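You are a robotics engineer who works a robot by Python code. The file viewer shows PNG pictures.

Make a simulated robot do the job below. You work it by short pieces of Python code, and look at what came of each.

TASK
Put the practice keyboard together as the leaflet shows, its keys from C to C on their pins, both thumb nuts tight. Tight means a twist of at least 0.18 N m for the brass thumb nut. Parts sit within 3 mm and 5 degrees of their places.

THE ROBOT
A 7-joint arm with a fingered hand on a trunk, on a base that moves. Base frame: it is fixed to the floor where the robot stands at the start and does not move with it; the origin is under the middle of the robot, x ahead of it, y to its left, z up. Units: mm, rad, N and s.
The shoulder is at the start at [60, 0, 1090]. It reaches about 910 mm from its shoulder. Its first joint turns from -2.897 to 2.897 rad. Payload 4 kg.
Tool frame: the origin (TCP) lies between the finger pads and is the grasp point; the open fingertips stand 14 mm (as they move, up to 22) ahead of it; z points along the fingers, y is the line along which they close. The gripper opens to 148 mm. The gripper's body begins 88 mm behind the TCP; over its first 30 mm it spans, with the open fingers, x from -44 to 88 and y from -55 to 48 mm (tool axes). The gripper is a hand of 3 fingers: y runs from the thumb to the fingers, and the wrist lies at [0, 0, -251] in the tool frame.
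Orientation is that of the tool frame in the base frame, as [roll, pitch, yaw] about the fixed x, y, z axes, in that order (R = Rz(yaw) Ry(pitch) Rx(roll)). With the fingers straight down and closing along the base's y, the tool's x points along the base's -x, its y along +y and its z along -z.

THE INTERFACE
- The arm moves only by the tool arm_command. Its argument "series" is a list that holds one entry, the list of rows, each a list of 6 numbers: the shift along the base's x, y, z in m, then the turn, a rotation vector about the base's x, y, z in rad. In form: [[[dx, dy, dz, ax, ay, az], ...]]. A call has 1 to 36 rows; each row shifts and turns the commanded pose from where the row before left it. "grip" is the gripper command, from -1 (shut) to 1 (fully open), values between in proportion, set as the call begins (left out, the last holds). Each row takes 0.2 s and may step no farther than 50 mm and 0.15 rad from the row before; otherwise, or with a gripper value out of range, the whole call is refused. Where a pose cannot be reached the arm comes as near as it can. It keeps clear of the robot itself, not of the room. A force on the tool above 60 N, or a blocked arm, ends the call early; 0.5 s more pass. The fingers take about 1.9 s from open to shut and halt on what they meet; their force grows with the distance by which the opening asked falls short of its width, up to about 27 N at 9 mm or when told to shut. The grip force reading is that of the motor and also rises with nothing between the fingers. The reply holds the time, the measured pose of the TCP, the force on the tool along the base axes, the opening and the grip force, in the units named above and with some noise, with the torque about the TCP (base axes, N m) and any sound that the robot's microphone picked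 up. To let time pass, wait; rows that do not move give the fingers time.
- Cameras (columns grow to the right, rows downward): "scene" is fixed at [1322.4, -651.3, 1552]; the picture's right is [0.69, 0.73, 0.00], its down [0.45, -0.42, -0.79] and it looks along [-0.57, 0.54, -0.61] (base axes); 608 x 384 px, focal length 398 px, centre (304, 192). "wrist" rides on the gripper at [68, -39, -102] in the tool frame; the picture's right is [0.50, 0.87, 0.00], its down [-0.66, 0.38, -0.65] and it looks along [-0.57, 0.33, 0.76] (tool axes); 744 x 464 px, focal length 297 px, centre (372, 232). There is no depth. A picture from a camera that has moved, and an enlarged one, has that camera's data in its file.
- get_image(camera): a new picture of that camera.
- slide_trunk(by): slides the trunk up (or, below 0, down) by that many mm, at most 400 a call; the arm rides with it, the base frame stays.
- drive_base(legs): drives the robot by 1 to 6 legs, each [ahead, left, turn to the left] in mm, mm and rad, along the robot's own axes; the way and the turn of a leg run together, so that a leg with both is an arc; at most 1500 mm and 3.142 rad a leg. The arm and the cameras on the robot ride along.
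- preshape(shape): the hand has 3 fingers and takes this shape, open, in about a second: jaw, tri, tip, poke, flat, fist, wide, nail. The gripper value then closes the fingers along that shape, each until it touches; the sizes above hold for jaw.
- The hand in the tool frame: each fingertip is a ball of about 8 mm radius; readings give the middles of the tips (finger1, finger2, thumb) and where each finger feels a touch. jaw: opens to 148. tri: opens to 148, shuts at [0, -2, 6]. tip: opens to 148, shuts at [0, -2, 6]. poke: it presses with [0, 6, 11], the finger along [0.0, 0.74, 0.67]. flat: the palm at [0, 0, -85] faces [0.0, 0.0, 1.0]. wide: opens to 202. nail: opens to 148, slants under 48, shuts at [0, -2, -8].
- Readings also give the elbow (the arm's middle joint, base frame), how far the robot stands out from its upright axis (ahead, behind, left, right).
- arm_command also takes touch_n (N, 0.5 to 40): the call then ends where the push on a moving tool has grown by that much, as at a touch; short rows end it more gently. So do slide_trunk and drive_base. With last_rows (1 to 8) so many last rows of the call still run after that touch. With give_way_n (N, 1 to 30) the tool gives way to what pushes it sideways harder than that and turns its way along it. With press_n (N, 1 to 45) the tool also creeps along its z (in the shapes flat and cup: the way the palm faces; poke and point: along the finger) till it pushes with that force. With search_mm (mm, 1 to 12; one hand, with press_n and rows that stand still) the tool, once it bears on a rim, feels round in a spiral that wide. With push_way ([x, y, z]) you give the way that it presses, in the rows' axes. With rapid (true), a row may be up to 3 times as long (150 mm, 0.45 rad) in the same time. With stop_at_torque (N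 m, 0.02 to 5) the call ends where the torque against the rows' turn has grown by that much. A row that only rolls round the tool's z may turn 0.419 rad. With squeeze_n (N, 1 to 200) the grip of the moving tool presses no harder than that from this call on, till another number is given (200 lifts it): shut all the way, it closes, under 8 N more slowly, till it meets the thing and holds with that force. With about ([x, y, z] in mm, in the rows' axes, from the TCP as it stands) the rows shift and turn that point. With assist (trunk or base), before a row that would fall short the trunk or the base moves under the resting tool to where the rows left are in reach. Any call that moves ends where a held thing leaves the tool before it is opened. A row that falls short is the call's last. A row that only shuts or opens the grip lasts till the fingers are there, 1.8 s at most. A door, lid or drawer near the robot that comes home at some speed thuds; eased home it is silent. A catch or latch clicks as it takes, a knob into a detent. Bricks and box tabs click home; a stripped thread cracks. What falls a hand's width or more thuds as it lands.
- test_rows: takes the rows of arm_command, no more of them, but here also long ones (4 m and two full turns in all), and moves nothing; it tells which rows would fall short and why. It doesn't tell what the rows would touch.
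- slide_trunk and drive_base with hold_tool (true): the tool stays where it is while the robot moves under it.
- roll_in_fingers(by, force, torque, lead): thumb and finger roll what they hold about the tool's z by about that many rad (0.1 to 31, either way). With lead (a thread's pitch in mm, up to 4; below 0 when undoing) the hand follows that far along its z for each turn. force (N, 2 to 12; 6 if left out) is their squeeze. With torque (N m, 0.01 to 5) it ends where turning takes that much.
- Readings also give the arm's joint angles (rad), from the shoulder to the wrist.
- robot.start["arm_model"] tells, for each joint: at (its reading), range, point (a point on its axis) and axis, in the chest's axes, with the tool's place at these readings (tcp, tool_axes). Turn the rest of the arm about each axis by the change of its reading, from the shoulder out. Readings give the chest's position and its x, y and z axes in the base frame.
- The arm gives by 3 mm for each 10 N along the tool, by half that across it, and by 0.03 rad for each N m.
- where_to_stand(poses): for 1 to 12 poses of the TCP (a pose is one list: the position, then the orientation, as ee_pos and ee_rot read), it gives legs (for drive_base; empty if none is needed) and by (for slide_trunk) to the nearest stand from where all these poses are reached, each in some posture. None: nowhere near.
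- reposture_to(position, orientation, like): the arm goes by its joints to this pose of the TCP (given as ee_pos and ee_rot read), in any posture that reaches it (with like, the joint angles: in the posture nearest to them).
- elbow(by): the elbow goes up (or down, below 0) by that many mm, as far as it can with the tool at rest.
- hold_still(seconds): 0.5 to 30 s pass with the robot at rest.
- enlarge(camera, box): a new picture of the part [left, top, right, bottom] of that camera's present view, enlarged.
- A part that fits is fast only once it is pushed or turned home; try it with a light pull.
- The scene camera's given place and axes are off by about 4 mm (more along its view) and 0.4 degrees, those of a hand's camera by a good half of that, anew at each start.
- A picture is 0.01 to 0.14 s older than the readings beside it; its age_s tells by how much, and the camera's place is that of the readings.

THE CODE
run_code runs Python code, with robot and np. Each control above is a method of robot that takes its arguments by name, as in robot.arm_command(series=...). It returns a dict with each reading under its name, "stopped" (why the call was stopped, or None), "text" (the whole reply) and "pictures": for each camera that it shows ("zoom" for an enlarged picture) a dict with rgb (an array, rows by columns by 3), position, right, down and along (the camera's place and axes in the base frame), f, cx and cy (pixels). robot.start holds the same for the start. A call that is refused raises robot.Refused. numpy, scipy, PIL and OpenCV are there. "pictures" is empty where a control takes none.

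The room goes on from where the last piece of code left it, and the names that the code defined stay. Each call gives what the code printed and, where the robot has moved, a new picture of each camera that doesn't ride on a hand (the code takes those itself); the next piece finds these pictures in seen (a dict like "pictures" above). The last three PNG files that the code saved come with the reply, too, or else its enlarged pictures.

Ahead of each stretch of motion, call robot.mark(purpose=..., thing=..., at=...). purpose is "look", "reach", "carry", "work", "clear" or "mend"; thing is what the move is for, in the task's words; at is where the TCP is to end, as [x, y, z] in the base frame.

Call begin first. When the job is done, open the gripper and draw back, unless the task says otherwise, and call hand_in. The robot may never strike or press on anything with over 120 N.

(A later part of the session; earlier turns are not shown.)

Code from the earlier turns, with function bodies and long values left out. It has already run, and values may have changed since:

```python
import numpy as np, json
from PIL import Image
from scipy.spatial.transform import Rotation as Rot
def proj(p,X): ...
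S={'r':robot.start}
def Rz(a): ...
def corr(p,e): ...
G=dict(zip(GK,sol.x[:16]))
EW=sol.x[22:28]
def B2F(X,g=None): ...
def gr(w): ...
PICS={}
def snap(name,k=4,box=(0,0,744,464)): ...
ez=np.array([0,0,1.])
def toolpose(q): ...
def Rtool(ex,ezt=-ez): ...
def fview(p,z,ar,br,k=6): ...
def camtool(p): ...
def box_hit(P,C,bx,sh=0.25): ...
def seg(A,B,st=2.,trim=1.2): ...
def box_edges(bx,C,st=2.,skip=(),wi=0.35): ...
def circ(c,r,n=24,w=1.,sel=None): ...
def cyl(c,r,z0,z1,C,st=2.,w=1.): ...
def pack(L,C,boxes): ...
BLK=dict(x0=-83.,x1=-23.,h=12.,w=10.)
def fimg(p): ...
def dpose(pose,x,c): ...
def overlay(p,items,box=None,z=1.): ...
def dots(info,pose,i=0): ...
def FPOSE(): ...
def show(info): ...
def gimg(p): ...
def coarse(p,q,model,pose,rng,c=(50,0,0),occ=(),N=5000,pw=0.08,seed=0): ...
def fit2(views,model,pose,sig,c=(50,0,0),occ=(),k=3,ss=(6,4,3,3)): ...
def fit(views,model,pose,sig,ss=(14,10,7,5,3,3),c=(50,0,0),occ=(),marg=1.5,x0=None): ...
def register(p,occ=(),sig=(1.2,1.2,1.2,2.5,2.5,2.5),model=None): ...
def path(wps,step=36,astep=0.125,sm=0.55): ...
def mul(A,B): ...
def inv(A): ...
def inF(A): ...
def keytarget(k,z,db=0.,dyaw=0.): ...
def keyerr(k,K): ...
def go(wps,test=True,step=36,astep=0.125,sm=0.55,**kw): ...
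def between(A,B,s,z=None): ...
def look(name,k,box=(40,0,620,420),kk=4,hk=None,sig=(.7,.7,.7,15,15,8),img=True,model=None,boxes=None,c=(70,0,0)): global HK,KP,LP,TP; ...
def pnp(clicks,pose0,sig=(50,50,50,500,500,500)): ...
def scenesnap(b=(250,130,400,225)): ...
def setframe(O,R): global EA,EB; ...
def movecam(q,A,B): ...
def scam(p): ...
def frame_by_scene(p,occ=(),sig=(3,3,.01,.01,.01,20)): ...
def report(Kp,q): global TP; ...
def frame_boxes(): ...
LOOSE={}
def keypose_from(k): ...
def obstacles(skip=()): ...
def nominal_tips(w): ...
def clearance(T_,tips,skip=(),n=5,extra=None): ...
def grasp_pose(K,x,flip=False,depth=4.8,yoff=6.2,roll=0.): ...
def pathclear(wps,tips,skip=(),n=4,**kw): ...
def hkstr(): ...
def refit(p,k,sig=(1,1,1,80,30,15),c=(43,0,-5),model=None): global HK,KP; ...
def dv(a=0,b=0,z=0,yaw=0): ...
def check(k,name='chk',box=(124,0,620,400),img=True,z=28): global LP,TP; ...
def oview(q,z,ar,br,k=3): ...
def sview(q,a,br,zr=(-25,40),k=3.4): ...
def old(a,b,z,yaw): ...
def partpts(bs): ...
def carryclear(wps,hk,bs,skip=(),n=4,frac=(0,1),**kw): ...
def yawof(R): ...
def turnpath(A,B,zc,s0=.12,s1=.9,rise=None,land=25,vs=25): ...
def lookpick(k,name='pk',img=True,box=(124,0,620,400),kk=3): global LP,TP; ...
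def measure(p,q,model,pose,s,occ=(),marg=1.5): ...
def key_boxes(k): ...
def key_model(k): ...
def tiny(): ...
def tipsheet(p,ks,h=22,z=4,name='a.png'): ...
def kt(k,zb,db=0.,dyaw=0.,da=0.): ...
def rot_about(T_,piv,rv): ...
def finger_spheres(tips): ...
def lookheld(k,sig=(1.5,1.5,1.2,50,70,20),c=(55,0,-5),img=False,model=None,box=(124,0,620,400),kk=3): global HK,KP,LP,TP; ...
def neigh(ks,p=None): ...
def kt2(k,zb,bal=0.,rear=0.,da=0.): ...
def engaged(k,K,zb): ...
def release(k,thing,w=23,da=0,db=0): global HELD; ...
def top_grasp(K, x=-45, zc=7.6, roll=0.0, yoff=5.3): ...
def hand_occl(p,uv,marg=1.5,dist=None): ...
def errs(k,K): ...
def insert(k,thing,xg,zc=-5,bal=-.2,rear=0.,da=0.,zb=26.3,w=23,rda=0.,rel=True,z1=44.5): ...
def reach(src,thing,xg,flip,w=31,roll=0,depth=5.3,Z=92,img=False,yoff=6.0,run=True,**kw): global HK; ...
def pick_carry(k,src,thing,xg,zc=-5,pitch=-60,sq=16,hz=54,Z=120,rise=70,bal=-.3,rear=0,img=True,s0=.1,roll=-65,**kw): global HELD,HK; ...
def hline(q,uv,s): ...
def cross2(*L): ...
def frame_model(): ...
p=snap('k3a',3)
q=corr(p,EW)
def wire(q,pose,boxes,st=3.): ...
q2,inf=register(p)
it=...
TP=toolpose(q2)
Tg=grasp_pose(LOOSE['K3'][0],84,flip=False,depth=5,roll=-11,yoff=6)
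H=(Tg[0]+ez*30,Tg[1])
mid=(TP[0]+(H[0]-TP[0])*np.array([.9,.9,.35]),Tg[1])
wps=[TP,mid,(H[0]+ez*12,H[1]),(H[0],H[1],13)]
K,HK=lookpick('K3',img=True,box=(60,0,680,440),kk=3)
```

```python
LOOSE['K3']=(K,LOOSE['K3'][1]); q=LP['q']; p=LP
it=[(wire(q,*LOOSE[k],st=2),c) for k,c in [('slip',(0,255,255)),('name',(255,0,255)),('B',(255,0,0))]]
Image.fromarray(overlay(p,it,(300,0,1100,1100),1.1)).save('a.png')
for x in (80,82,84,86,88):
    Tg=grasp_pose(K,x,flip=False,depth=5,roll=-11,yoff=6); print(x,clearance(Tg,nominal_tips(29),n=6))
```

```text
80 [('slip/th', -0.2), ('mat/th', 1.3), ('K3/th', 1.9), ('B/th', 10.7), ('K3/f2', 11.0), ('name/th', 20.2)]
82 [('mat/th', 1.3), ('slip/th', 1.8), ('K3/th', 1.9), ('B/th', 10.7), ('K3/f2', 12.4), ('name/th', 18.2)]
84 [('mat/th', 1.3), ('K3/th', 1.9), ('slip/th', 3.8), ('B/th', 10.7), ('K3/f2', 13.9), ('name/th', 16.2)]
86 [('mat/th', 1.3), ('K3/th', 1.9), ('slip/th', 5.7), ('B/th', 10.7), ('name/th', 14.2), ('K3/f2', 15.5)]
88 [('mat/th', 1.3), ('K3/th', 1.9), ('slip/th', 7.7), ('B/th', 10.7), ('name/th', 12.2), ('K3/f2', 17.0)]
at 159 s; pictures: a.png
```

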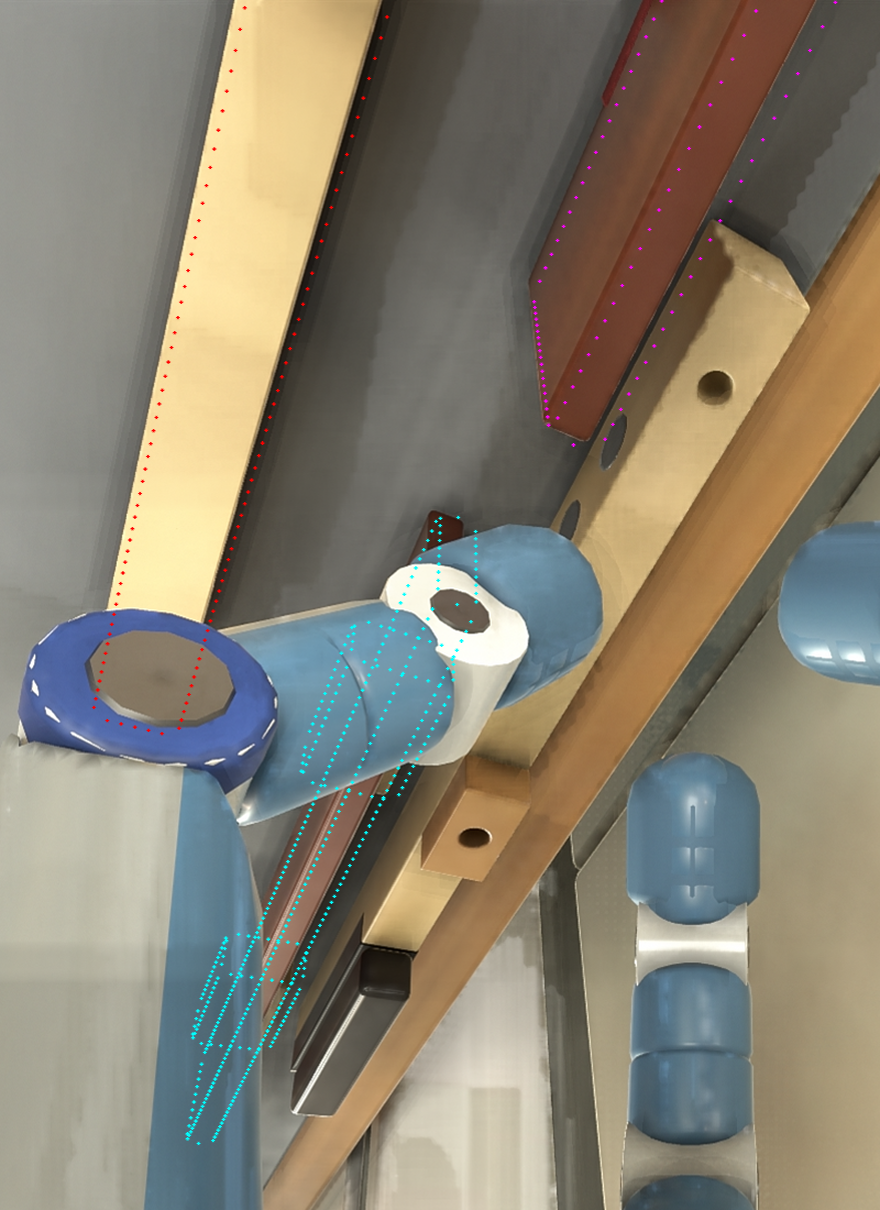

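```python
for roll in (-5,-6,-7,-8,-9):
    Tg=grasp_pose(K,86.5,flip=False,depth=6.2,roll=roll,yoff=6)
    rows=path([TP,(Tg[0]+ez*18,Tg[1]),(Tg[0],Tg[1],10)],step=12)
    print(roll,robot.test_rows(series=[rows])['text'][:150],clearance(Tg,nominal_tips(29),n=4))
```

```text
-5 every row is in reach
fingertips at the last pose, as now bent (base frame): [[804.0, 417.0, 841.0], [818.0, 380.0, 841.0], [780.0, 387.0, 839.0]] [('mat/th', 1.8), ('K3/th', 2.2), ('slip/th', 6.1), ('name/th', 13.6)]
-6 every row is in reach
fingertips at the last pose, as now bent (base frame): [[804.0, 417.0, 842.0], [818.0, 380.0, 842.0], [780.0, 387.0, 838.0]] [('mat/th', 1.5), ('K3/th', 2.1), ('slip/th', 6.1), ('B/th', 13.3)]
-7 every row is in reach
fingertips at the last pose, as now bent (base frame): [[804.0, 417.0, 842.0], [818.0, 380.0, 842.0], [780.0, 387.0, 838.0]] [('mat/th', 1.2), ('K3/th', 2.1), ('slip/th', 6.2), ('B/th', 12.6)]
-8 every row is in reach
fingertips at the last pose, as now bent (base frame): [[804.0, 417.0, 842.0], [818.0, 380.0, 842.0], [780.0, 387.0, 838.0]] [('mat/th', 0.9), ('K3/th', 2.1), ('slip/th', 6.2), ('B/th', 11.9)]
-9 every row is in reach
fingertips at the last pose, as now bent (base frame): [[804.0, 416.0, 843.0], [818.0, 380.0, 843.0], [780.0, 387.0, 837.0]] [('mat/th', 0.6), ('K3/th', 2.0), ('slip/th', 6.2), ('B/th', 11.2)]
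at 159 s; pictures: scene
```

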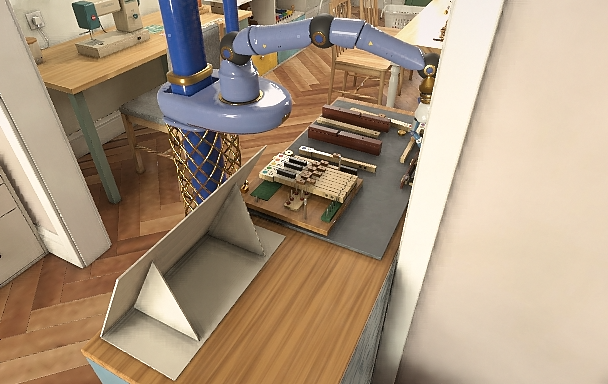

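```python
Tg=grasp_pose(K,86,flip=False,depth=5.8,roll=-5.5,yoff=6)
robot.mark(purpose='reach',thing='G# key',at=list(Tg[0]))
r=go([TP,(Tg[0]+ez*17,Tg[1]),(Tg[0],Tg[1],9)],step=12)
K,HK=lookpick('K3',img=True,box=(124,0,620,400),kk=3)
print(r['fingertips'])
```

```text
t 160.4 pos [800.0, 393.8, 846.7] rot [3.044, 0.0, 1.914] F [0.9, 0.1, 0.8] M [0.01, 0.02, 0.02] w 29.9 gf 0.1 stop None
   rows 5 joints [-0.035, 1.391, 0.236, 0.361, -0.246, 1.302, 0.113]
x [-0.84 -0.26 -0.39  1.62  0.38  0.41] sd [0.09 0.06 0.11 2.94 2.38 1.06] n 388 med 0.50 inl 0.93 0.82 key in tool [-85.56  -5.02  -1.71] [89.24 -2.39 -1.83]
[[19.9, 11.2, 5.5], [-19.1, 12.0, 6.7], [-0.3, -20.9, 5.7]]
at 160 s; pictures: scene, a.png
```

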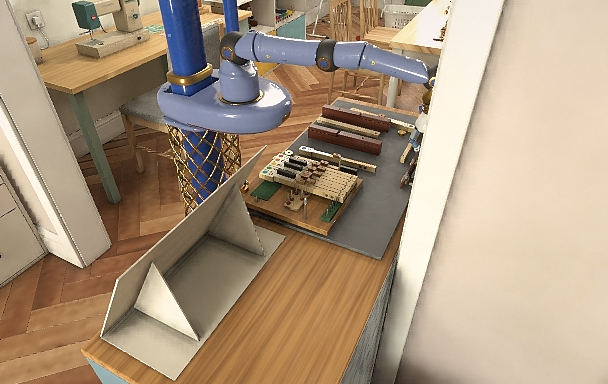

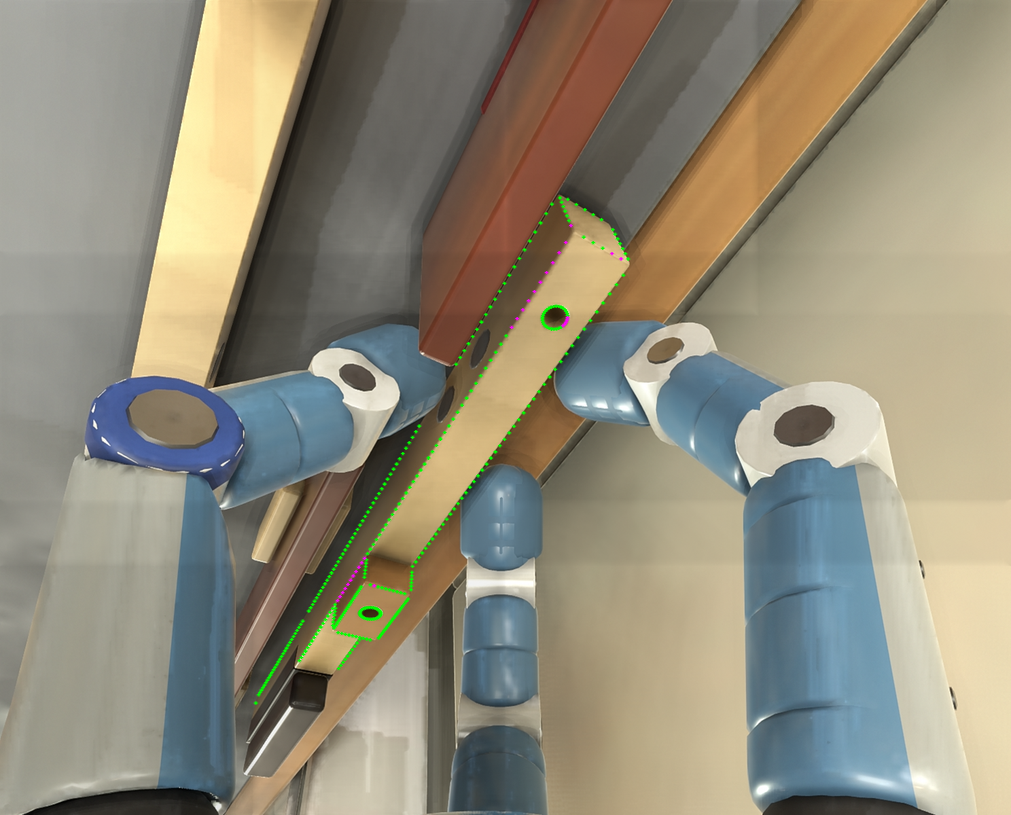

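```python
HK0=HK; xg=85.6
g=HK[0]+HK[1]@[xg,0,-5]; Rb=np.diag([1,-1,-1.]); R=Rot.from_rotvec([-.05,0,0]).as_matrix()@Rb@Rot.from_rotvec([0,-.10,0]).as_matrix()
HK=(np.array([g[0],-5.5,g[2]-.7])-R@[xg,0,-5],R)
Tg=kt2('G#',60,-.4,-.2); wps=turnpath(TP,Tg,132,s0=.1,s1=.9,land=18,rise=62)
print(B2F(Tg[0]),yawof(Tg[1]),Rz(G['yaw']).T@Tg[1][:,2])
print(robot.test_rows(series=[path(wps,38,.14)])['text'])
print(pathclear(wps,nominal_tips(8),skip=('K3',),n=4),carryclear(wps,HK,key_boxes('G#'),skip=('K3',),n=4))
HK=HK0
```

```text
[ 85.83 -29.4   75.47] -179.87267604552648 [-0.1   0.05 -0.99]
every row is in reach
fingertips at the last pose, as now bent (base frame): [[776.0, -35.0, 918.0], [740.0, -49.0, 922.0], [747.0, -11.0, 922.0]]
[('slip/th', 4.4), ('mat/th', 5.4), ('name/th', 14.7), ('B/th', 20.5)] [('slip', 22.2), ('name', 24.3), ('pin G#', 31.8), ('pin G', 32.1)]
at 160 s; pictures: scene
```

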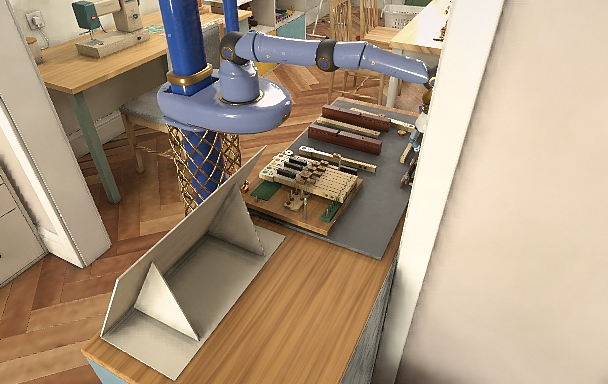

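```python
pick_carry('G#','K3','G# key',85.6,pitch=-100,sq=18,hz=60,Z=132,rise=62,bal=-.4,rear=-.2,roll=-50)
```

```text
t 162.1 pos [800.2, 394.0, 846.7] rot [3.044, 0.0, 1.916] F [-0.3, -0.2, 0.1] M [0.01, 0.0, -0.03] w 15.2 gf 17.8 stop None
[[3.2, 4.9, 3.8], [-8.4, 4.7, 2.0], [-0.7, -17.0, 4.7]]
-89.3023089637179 -179.87267604552648 [('slip/th', 3.7), ('mat/th', 6.2), ('name/th', 15.4)] [('slip', 22.2), ('name', 24.3), ('pin G#', 31.8)]
t 166.2 pos [755.7, -32.0, 926.0] rot [-3.09, 0.104, 0.342] F [-0.5, 0.7, -0.9] M [0.02, -0.04, -0.03] w 14.6 gf 17.7 stop None
   rows 18 joints [0.559, 1.054, -0.065, 0.784, 0.04, 1.417, 0.965]
[[3.2, 4.9, 3.8], [-6.9, 4.7, 3.3], [-0.7, -17.0, 4.7]]
part  x [ -2.03   0.46   0.67   4.66  50.56 -28.52] sd [0.13 0.06 0.19 2.14 2.23 0.74] n 359 med 0.54 inl 0.83 0.79
frame x [-1.16  0.23  0.03  0.19 -0.27 -1.06] sd [0.14 0.19 0.15 1.04 0.94 0.57] n 245 med 0.58 inl 0.91 0.61
bal [-1.81  1.29 64.09] rear [-1.95 -0.34 59.17] front b,z [ 3.25 69.99] rot [  5.82  54.63 -18.34]
in hand [-87.76  -8.41   1.67] [-43.91  50.13  27.01]
at 166 s; pictures: scene, a.png
```

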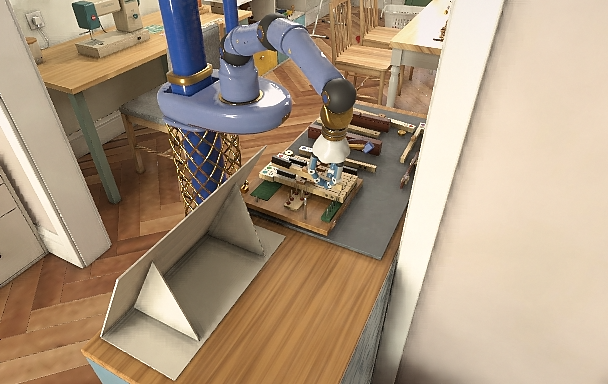

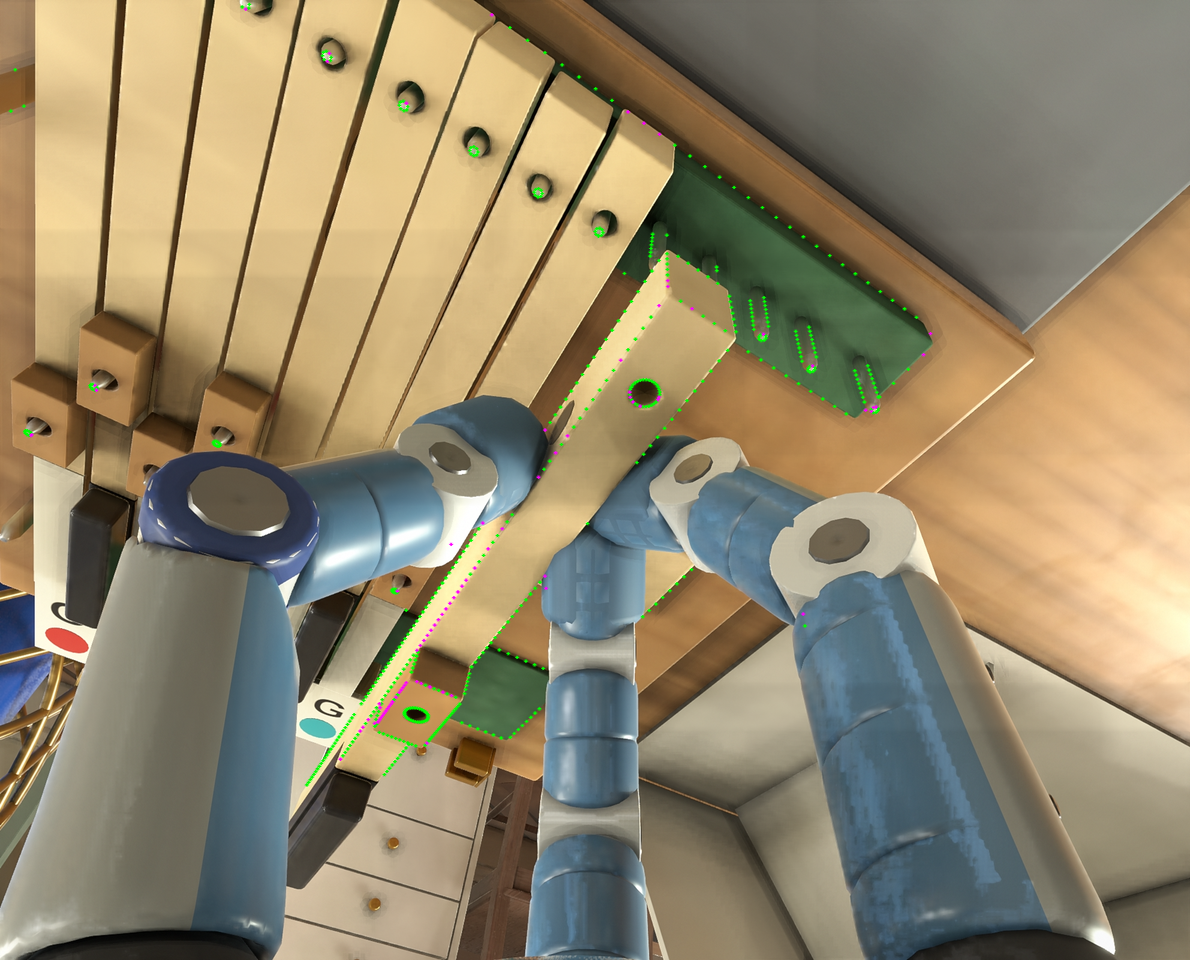

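```python
insert('G#','G# key',87,bal=-.4,rear=-.2,w=22)
```

```text
t 167.7 pos [757.2, -34.3, 909.7] rot [-3.098, 0.049, 0.356] F [-0.2, 0.6, 0.3] M [0.02, -0.02, -0.01] w 14.6 gf 17.7 stop None
   rows 6 joints [0.571, 1.018, -0.052, 0.902, 0.054, 1.288, 0.935]
part  x [-0.    0.05  0.08 -0.45 -3.63 -0.17] sd [0.11 0.06 0.19 2.11 2.21 0.73] n 352 med 0.50 inl 0.80 0.81
frame x [-1.61  0.47  0.54  0.1  -1.89 -0.57] sd [0.12 0.19 0.14 1.15 0.85 0.57] n 288 med 0.69 inl 0.85 0.6
bal [-0.05 -1.01 44.22] rear [-0.06 -1.44 44.47] front b,z [-0.5  43.92] rot [-1.95 -2.7  -4.9 ]
in hand [-87.77  -8.46   1.92] [-44.41  53.75  27.11]
t 169.1 pos [756.1, -31.4, 890.9] rot [-3.098, 0.047, 0.365] F [0.6, 0.5, 2.0] M [0.04, -0.02, -0.01] w 14.6 gf 17.6 stop None
   rows 5 joints [0.569, 1.035, -0.052, 0.925, 0.054, 1.246, 0.929]
[[3.2, 4.9, 3.8], [-6.9, 4.7, 3.3], [-0.7, -17.0, 4.7]]
part  x [ 0.01 -0.04 -0.01 -3.65 -0.51  0.33] sd [0.12 0.06 0.19 2.17 2.22 0.73] n 344 med 0.56 inl 0.76 0.74
frame x [-0.47  0.79  1.06 -0.06 -2.08  0.91] sd [0.09 0.15 0.12 1.02 0.75 0.53] n 321 med 0.62 inl 0.78 0.65
bal [-0.08 -0.51 26.42] rear [-0.08 -0.15 26.74] front b,z [-0.95 26.03] rot [-5.5  -3.51  3.9 ]
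in hand [-87.76  -8.41   1.96] [-48.07  54.2   26.86]
[('key G/th', 0.3), ('rpin A/f1', 0.8), ('key F#/th', 3.2)]
t 171.0 pos [753.8, -31.4, 916.8] rot [-3.098, 0.047, 0.365] F [0.3, -0.9, -0.1] M [-0.03, 0.01, -0.02] w 23.3 gf 0.1 stop None
frame x [-0.18  0.66 -0.13  0.52 -1.68  1.12] sd [0.11 0.19 0.13 1.13 0.77 0.52] n 373 med 0.58 inl 0.84
key x [ 0.43 -0.5   0.22  2.08  6.14  7.31] sd [0.11 0.06 0.19 6.59 3.65 1.05] n 227 med 0.31 inl 0.81 0.77
G# bal [ 0.33 -0.64 10.37] rear [0.32 0.02 9.82] front b,z [-1.43 11.04] rot [2.08 6.14 7.31]
at 171 s; pictures: scene, t.png, a.png
```

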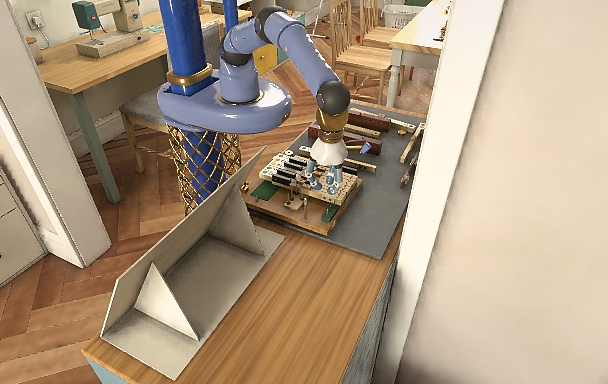

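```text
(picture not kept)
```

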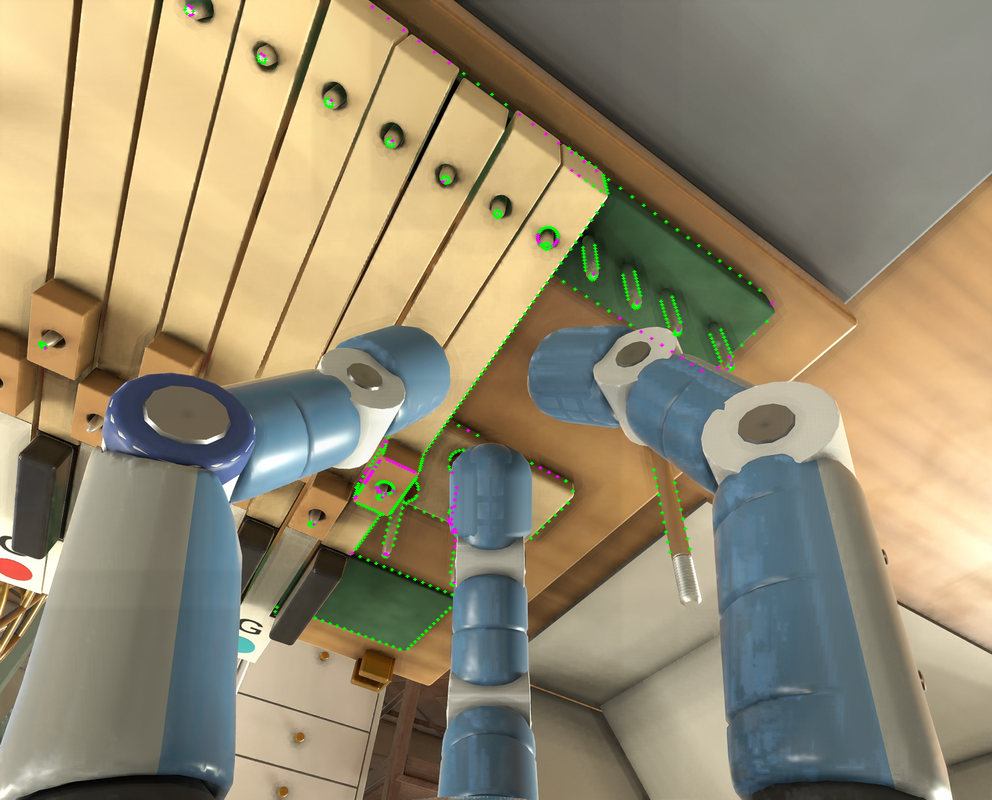

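```python
Tg=grasp_pose(LOOSE['A'][0],57,flip=False,depth=5.3,yoff=6); print(B2F(Tg[0]),yawof(Tg[1]),clearance(Tg,nominal_tips(31)))
# nominal placing clearance
HKs=HK; HK=mul(inv(Tg),LOOSE['A'][0]); Tp=kt2('A',26.3); print(B2F(Tp[0]),clearance(Tp,nominal_tips(22),n=6)); HK=HKs
reach('A','A key',57,False,w=31,Z=100,img=True)
```

```text
[ 74.77 198.01  -2.4 ] -177.7787513039974 [('A/th', 3.2), ('mat/f1', 4.1), ('A/f2', 13.6), ('K4/f2', 18.9), ('ch1/th', 35.4)]
[ 57.   -42.93  44.5 ] [('key G#/th', 2.4), ('pin A#/f2', 2.4), ('key G/th', 4.9), ('key F#/th', 15.1), ('pin G#/th', 22.0), ('pin B/f2', 23.2)]
-178.17168195273092 -177.7787513039974 [('A/th', 3.2), ('mat/f2', 4.1), ('A/f2', 13.6), ('K4/f2', 18.9)]
t 173.8 pos [670.6, 178.1, 847.8] rot [-3.137, -0.002, 0.373] F [1.2, -0.3, 0.2] M [0.01, -0.04, 0.01] w 32.9 gf 0.0 stop None
   rows 12 joints [0.211, 0.754, -0.014, 1.639, 0.021, 0.745, 1.295]
None
x [-0.94 -0.33  1.36 -3.63 -0.34 -0.28] sd [0.04 0.04 0.1  2.32 1.42 0.52] n 457 med 0.32 inl 0.94 0.85 key in tool [-58.81  -6.93   0.08] [-8.33 -2.55  5.68]
at 174 s; pictures: scene, a.png
```

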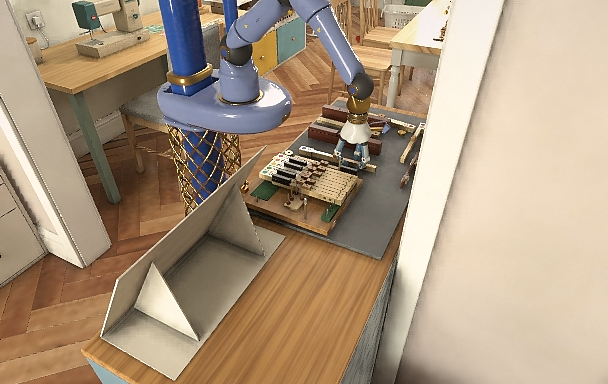

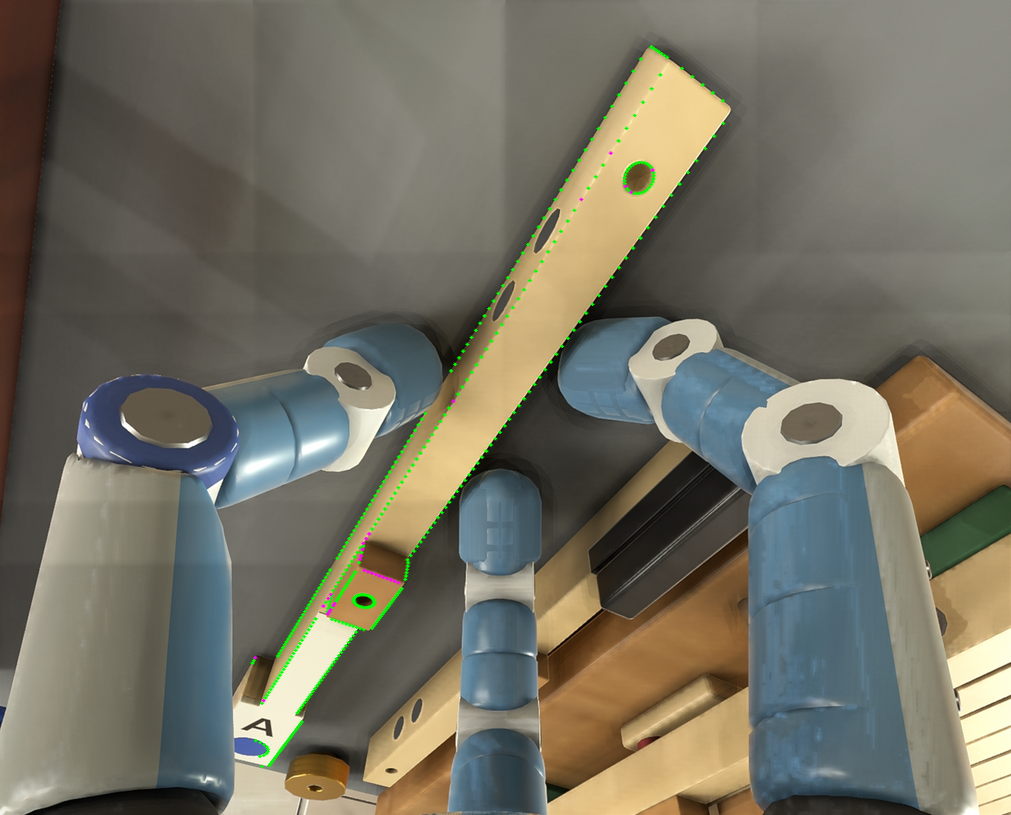

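```python
pick_carry('A','A','A key',58.8,pitch=-55,sq=16,hz=54,Z=120,rise=70,bal=-.5,rear=-.1,roll=-55)
```

```text
t 175.5 pos [670.7, 178.1, 847.5] rot [-3.137, -0.002, 0.373] F [0.5, 0.0, 0.0] M [0.0, -0.03, -0.01] w 16.6 gf 16.3 stop None
[[4.0, 5.6, 4.4], [-8.6, 5.5, 2.7], [-0.3, -17.7, 5.0]]
-177.46848805733327 -179.80071033212843 [('mat/th', 10.6), ('K4/f2', 21.8), ('pin A#/f2', 28.0)] [('pin A', 26.1), ('pin G#', 26.3), ('pin A#', 27.1)]
t 178.9 pos [735.2, -52.2, 921.7] rot [-3.087, 0.052, 0.334] F [-1.0, 0.5, -0.7] M [0.01, -0.01, -0.03] w 15.7 gf 15.7 stop None
   rows 13 joints [0.609, 0.946, -0.058, 1.005, 0.063, 1.264, 0.908]
[[3.1, 5.6, 3.8], [-8.2, 5.5, 1.8], [-0.3, -17.7, 5.0]]
part  x [ -1.38   0.61   0.58  -7.08   3.45 -35.6 ] sd [0.04 0.03 0.11 1.92 1.61 0.53] n 435 med 0.47 inl 0.77 0.81
frame x [-0.67  0.43  0.86  1.65 -0.63 -0.15] sd [0.17 0.21 0.16 1.21 1.13 0.6 ] n 143 med 0.56 inl 0.90 0.65
bal [ 0.63  2.97 54.53] rear [ 0.57 -0.87 54.54] front b,z [ 7.3  54.53] rot [ -8.21  -0.01 -33.37]
in hand [-60.37  -8.37   2.21] [-61.08  52.51  34.36]
at 179 s; pictures: scene, a.png
```

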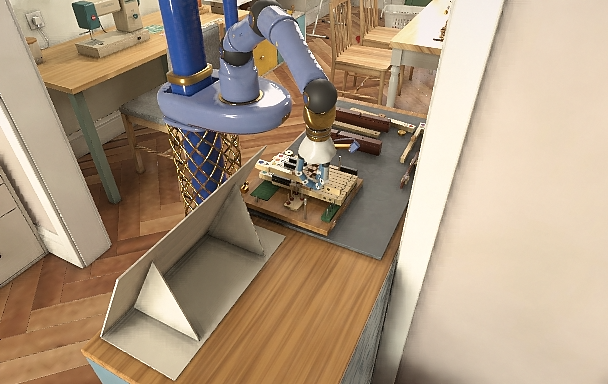

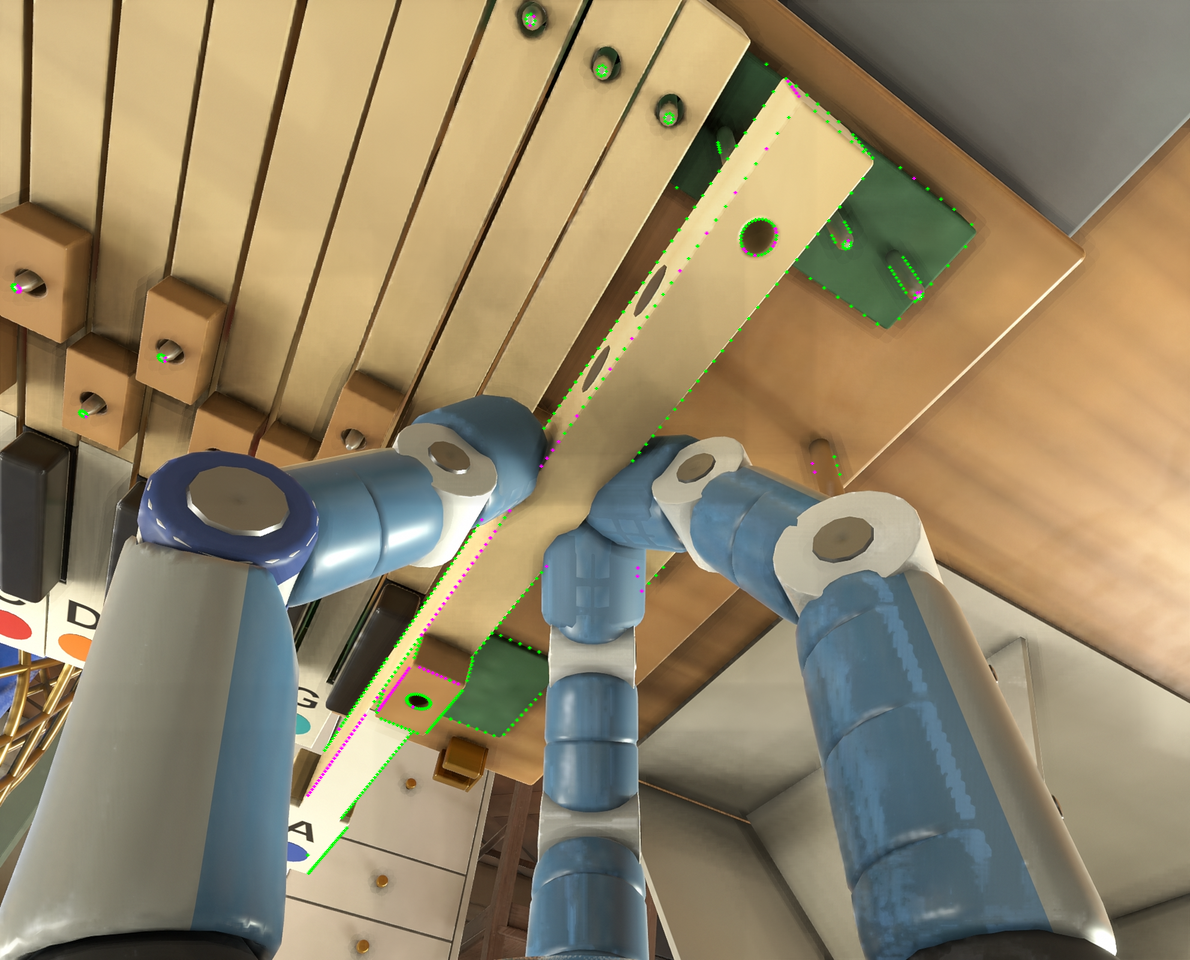

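```python
insert('A','A key',60,bal=-.5,rear=-.1,w=22)
```

```text
t 180.0 pos [734.8, -52.6, 911.2] rot [-3.081, 0.054, 0.368] F [-0.6, -0.1, -0.3] M [-0.02, -0.04, 0.0] w 15.6 gf 15.9 stop None
   rows 4 joints [0.614, 0.967, -0.051, 1.0, 0.059, 1.257, 0.874]
part  x [ 0.04 -0.14  0.09  7.54 -2.02  2.05] sd [0.04 0.03 0.1  1.9  1.43 0.47] n 435 med 0.46 inl 0.77 0.79
frame x [-1.19  0.1   0.81 -0.21 -1.2  -0.37] sd [0.16 0.19 0.16 1.16 1.12 0.62] n 158 med 0.58 inl 0.84 0.67
bal [-0.11  0.1  44.03] rear [-0.12  0.27 43.96] front b,z [-0.08 44.12] rot [5.75 0.51 1.43]
in hand [-60.35  -8.07   2.22] [-53.63  54.6   32.04]
t 181.5 pos [733.5, -54.1, 892.6] rot [-3.081, 0.054, 0.366] F [0.2, 1.1, -0.6] M [0.0, -0.05, -0.02] w 15.7 gf 15.8 stop None
   rows 5 joints [0.616, 0.99, -0.052, 1.014, 0.061, 1.22, 0.871]
[[4.6, 4.9, 3.9], [-7.1, 4.6, 2.5], [-0.3, -17.7, 5.0]]
part  x [ 0.13  0.31  0.13  1.66  2.15 -1.51] sd [0.04 0.03 0.11 2.11 1.52 0.53] n 409 med 0.57 inl 0.76 0.73
frame x [-0.33  1.19  0.5   0.24 -2.01 -1.57] sd [0.12 0.17 0.13 1.18 0.91 0.6 ] n 202 med 0.55 inl 0.85 0.67
bal [-0.87 -0.78 26.27] rear [-0.91 -0.81 25.96] front b,z [-0.75 26.61] rot [ 8.05  2.67 -0.37]
in hand [-60.2   -8.47   1.97] [-51.9   52.52  33.56]
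[('key G#/th', 1.5), ('key G/th', 4.9), ('pin A#/f2', 5.3)]
t 183.3 pos [732.5, -54.0, 917.6] rot [-3.081, 0.054, 0.366] F [0.7, 0.2, -0.7] M [-0.01, 0.02, 0.0] w 21.1 gf 0.0 stop None
frame x [-0.52  0.87  0.68  1.04 -1.72 -0.38] sd [0.15 0.19 0.14 1.13 0.99 0.58] n 247 med 0.56 inl 0.89
key x [ 0.73 -0.06  0.61 -4.19 -1.11  5.68] sd [0.04 0.04 0.13 5.73 0.99 0.4 ] n 309 med 0.36 inl 0.83 0.8
A bal [ 0.75 -0.42 10.56] rear [ 0.75  0.24 10.68] front b,z [-1.15 10.41] rot [-4.19 -1.11  5.68]
at 183 s; pictures: scene, t.png, a.png
```

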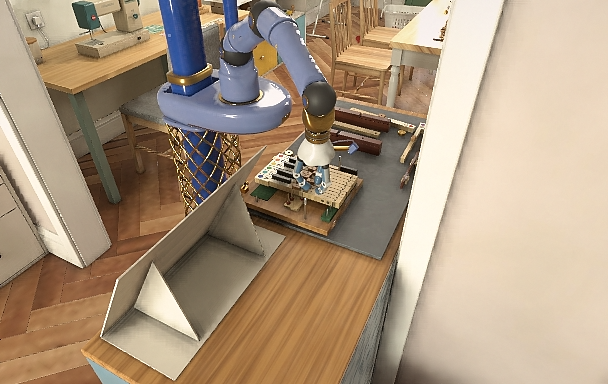

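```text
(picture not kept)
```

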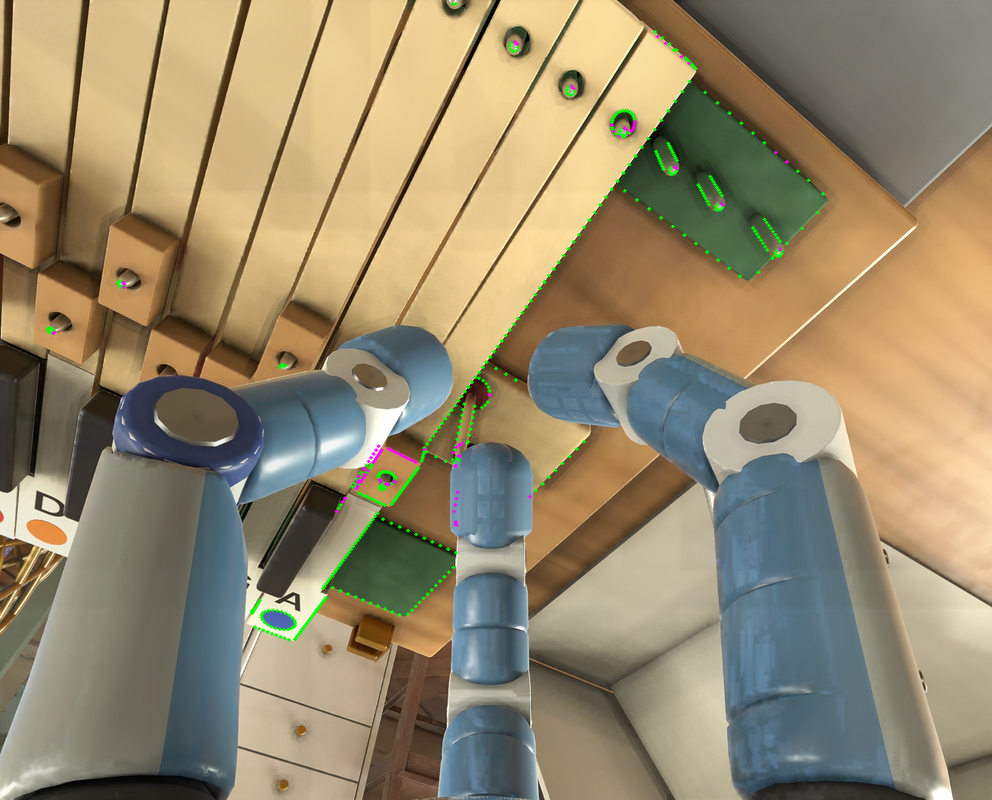

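```python
pp=PICS['k3a']; 
K4,ik=fit2([(pp,pp['q'])],key_model('K4'),LOOSE['K4'][0],(1.5,1.5,.5,5,3,8),c=(0,0,0),occ=[(FPOSE(),[(-150,135,-124.5,124.5,-14,0)])]); print(show(ik),inF(K4),inF(LOOSE['K4'][0]))
print(BLK)
for x in(-38,-42,-45):
  for roll in (0,3,6):
    for w,yo in((26,6),(24,5.5)):
        Tg=top_grasp(LOOSE['K4'][0],x=x,zc=8,roll=roll,yoff=yo); print(x,roll,w,B2F(Tg[0]),clearance(Tg,nominal_tips(w),n=5))
```

```text
x [ 0.73  0.47 -0.06  1.19 -0.1  -1.44] sd [0.25 0.3  0.48 4.85 2.96 3.62] n 51 med 0.29 inl 1.00 (array([ 24.82, 145.08,  -2.66]), array([   -0.14,    -1.86, -3129.49])) (array([ 25.54, 145.57,  -2.6 ]), array([   -0.  ,    -0.  , -3128.05]))
{'x0': -82.5, 'x1': -26, 'h': 12.2, 'w': 10.5}
-38 0 26 [ 63.61 140.08  10.9 ] [('board/f2', -1.2), ('K4/th', 1.6), ('key C/f2', 14.4), ('stud/f1', 15.3), ('mat/f1', 17.4)]
-38 0 24 [ 63.61 140.58  10.9 ] [('board/f2', -0.5), ('K4/th', 1.2), ('key C/f2', 15.0), ('stud/f1', 15.5), ('mat/f1', 17.4)]
-38 3 26 [ 63.62 139.8    9.79] [('board/f2', -2.2), ('K4/th', 1.7), ('key C/f2', 11.0), ('stud/f1', 15.2), ('mat/f1', 15.8)]
-38 3 24 [ 63.61 140.3    9.79] [('board/f2', -1.4), ('K4/th', 1.2), ('K4/f1', 2.9), ('key C/f2', 11.6), ('stud/f1', 15.4)]
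-38 6 26 [ 63.62 139.57   8.67] [('board/f2', -2.8), ('K4/th', 1.7), ('K4/f1', 2.9), ('key C/f2', 7.6), ('mat/f1', 14.1)]
-38 6 24 [ 63.62 140.07   8.67] [('board/f2', -1.9), ('K4/th', 1.2), ('K4/f2', 2.0), ('key C/f2', 8.4), ('mat/f1', 14.2)]
-42 0 26 [ 67.61 140.14  10.9 ] [('board/f2', -1.2), ('K4/th', 1.6), ('stud/f2', 14.0), ('key C/f2', 15.7), ('mat/f1', 17.4)]
-42 0 24 [ 67.61 140.64  10.9 ] [('board/f2', -0.4), ('K4/th', 1.2), ('stud/f2', 14.2), ('key C/f2', 16.4), ('mat/f1', 17.4)]
-42 3 26 [ 67.62 139.85   9.79] [('board/f2', -2.2), ('K4/th', 1.7), ('key C/f2', 12.5), ('stud/f2', 13.8), ('mat/f1', 15.8)]
-42 3 24 [ 67.61 140.35   9.79] [('board/f2', -1.3), ('K4/th', 1.2), ('K4/f1', 2.9), ('key C/f2', 13.2), ('stud/f2', 14.0)]
-42 6 26 [ 67.62 139.62   8.67] [('board/f2', -2.8), ('K4/th', 1.7), ('K4/f2', 2.9), ('key C/f2', 9.4), ('stud/f2', 13.7)]
-42 6 24 [ 67.61 140.12   8.67] [('board/f2', -1.9), ('K4/th', 1.2), ('K4/f2', 2.0), ('key C/f2', 10.2), ('stud/f2', 13.8)]
-45 0 26 [ 70.61 140.18  10.9 ] [('board/f2', -1.1), ('K4/th', 1.6), ('stud/f2', 12.1), ('key C/f2', 17.0), ('mat/f1', 17.4)]
-45 0 24 [ 70.61 140.68  10.9 ] [('board/f2', -0.4), ('K4/th', 1.1), ('stud/f2', 12.4), ('mat/f1', 17.4), ('key C/f2', 17.8)]
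-45 3 26 [ 70.62 139.89   9.79] [('board/f2', -2.2), ('K4/th', 1.6), ('stud/f2', 11.8), ('key C/f2', 14.0), ('mat/f1', 15.8)]
-45 3 24 [ 70.61 140.39   9.79] [('board/f2', -1.3), ('K4/th', 1.2), ('K4/f1', 2.9), ('stud/f2', 12.0), ('key C/f2', 14.7)]
-45 6 26 [ 70.62 139.66   8.67] [('board/f2', -2.7), ('K4/th', 1.6), ('K4/f2', 2.9), ('key C/f2', 11.1), ('stud/f2', 11.6)]
-45 6 24 [ 70.61 140.16   8.67] [('board/f2', -1.9), ('K4/th', 1.2), ('K4/f2', 2.0), ('stud/f2', 11.7), ('key C/f2', 11.9)]
at 183 s; pictures: none, as the robot has not moved
```

```python
LOOSE['K4']=(K4,LOOSE['K4'][1])
Tg=top_grasp(K4,x=-40,zc=7.8,roll=1.5,yoff=4.8); H=(Tg[0]+ez*15,Tg[1])
wps=turnpath(TP,H,104,rise=14,land=42,s0=.13,s1=.9)
print(pathclear(wps,nominal_tips(26),n=5))
robot.mark(purpose='reach',thing='A# key',at=list(Tg[0]))
r=go(wps,grip=gr(26),step=42,astep=.14); print(r['fingertips'])
look('k4','K4',hk=mul(inv(H),K4),sig=(1.5,1.5,1.2,8,6,8),c=(-20,0,0),box=(124,0,620,400))
print(inF(KP),hkstr())
```

```text
[('K4/f1', 5.0), ('stud/f1', 11.3), ('board/f2', 11.5), ('stud/f2', 12.6), ('K4/f2', 15.2)]
t 185.9 pos [679.6, 122.5, 876.0] rot [-3.119, 0.008, 0.349] F [-0.1, 0.5, -0.7] M [-0.06, -0.01, 0.01] w 25.7 gf 0.1 stop None
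   rows 11 joints [0.33, 0.728, -0.016, 1.583, 0.04, 0.845, 1.189]
[[17.4, 11.5, 5.8], [-18.3, 10.1, 6.5], [0.2, -21.3, 5.3]]
part  x [ 2.61 -0.93 -0.99 -0.93  6.14 -3.12] sd [0.11 0.05 0.16 2.27 1.12 0.45] n 370 med 0.22 inl 0.82 0.77
frame x [-1.25 -0.07  0.52 -0.36 -1.6  -0.61] sd [0.26 0.26 0.3  1.8  1.4  1.05] n 111 med 0.40 inl 0.86 0.58
(array([ 24.88, 145.08,  -2.83]), array([   -2.34,    -3.68, -3129.12])) in hand [-42.6   -5.19  29.01] [-26.44   6.08   3.04]
at 186 s; pictures: scene, a.png
```

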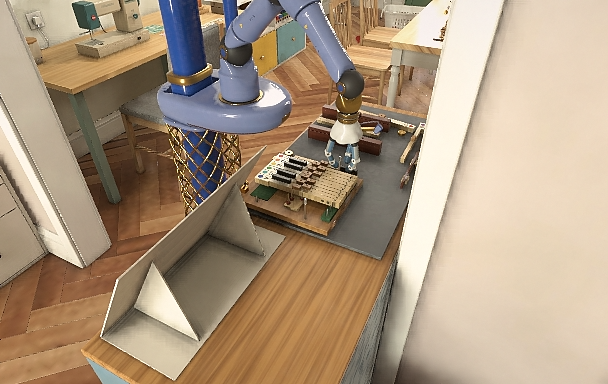

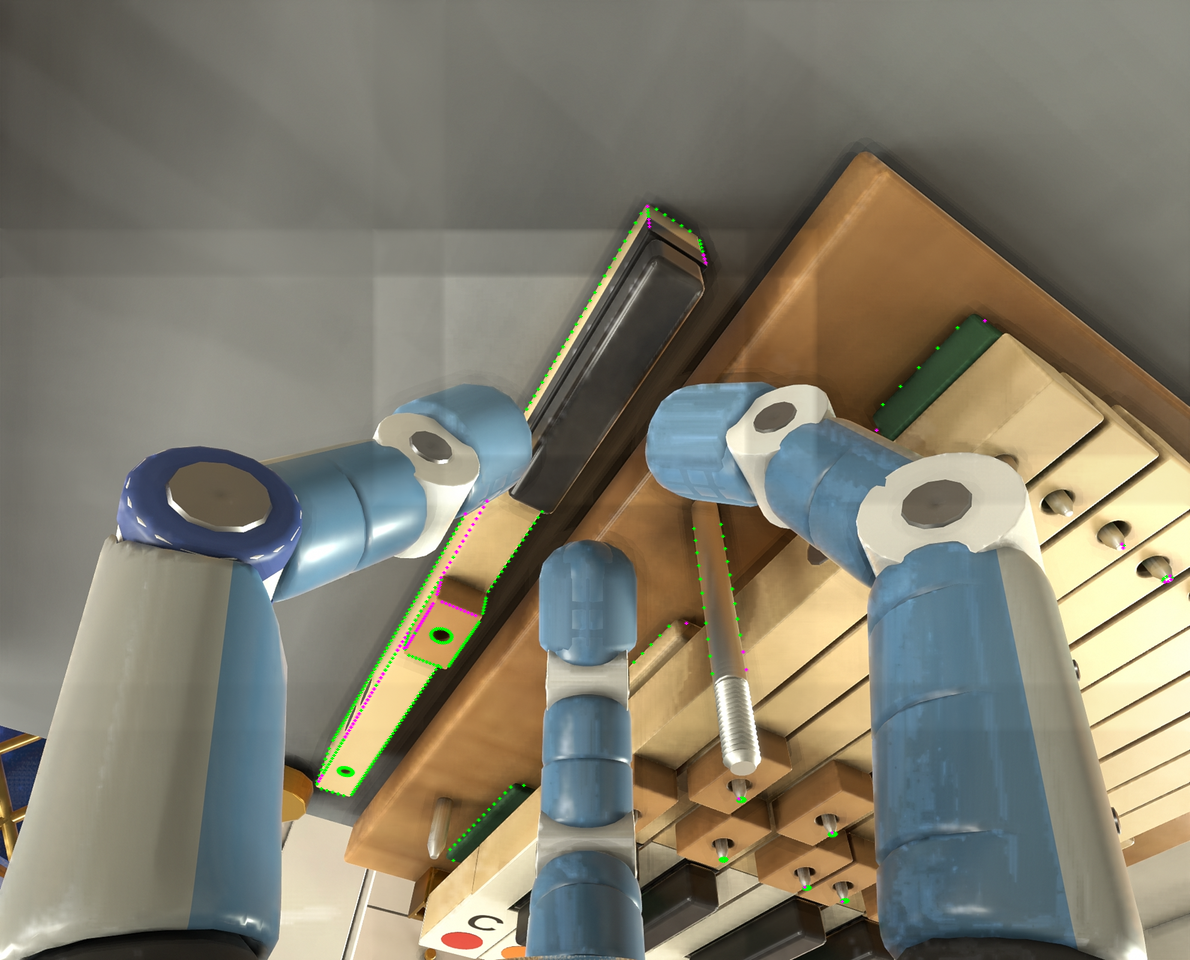

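```python
K4=(KP[0],K4[1]); LOOSE['K4']=(K4,LOOSE['K4'][1])
Tg=top_grasp(K4,x=-41,zc=7.8,roll=1.5,yoff=4.9)
print(clearance(Tg,S['r']['fingertips'],n=5))
r=go([TP,(Tg[0]+ez*9,Tg[1]),Tg],step=6,touch_n=4); print(r['fingertips'],r.get('touch'))
look('k4','K4',hk=mul(inv(Tg),K4),sig=(1.5,1.5,1.2,8,6,8),c=(-20,0,0),box=(124,0,620,400))
print(inF(KP),hkstr())
```

```text
[('board/f1', -1.9), ('K4/f2', 2.2), ('key C/f2', 13.7), ('mat/f2', 15.6), ('stud/f2', 15.8)]
t 187.2 pos [677.0, 121.7, 860.5] rot [-3.123, -0.007, 0.349] F [0.3, 1.6, 2.6] M [0.01, -0.02, -0.02] w 25.8 gf 0.0 stop None
   rows 4 joints [0.33, 0.74, -0.016, 1.621, 0.044, 0.784, 1.185]
[[18.3, 10.0, 6.1], [-17.8, 9.0, 5.0], [0.2, -21.3, 5.3]] [[20.2, 16.1, 11.1], [-18.6, 16.2, 11.1], None]
part  x [-1.97  0.47 -0.35 -3.9  -5.69 -3.03] sd [0.09 0.05 0.13 2.14 1.01 0.44] n 370 med 0.24 inl 0.86 0.78
frame x [-1.29  0.96  0.27  0.38 -0.99 -1.36] sd [0.23 0.25 0.3  2.06 1.35 1.17] n 90 med 0.34 inl 0.76 0.63
(array([ 24.63, 144.69,  -3.58]), array([   -1.14,    -8.13, -3127.68])) in hand [-39.03  -4.3   13.1 ] [-23.47  -5.75   3.11]
at 187 s; pictures: scene, a.png
```

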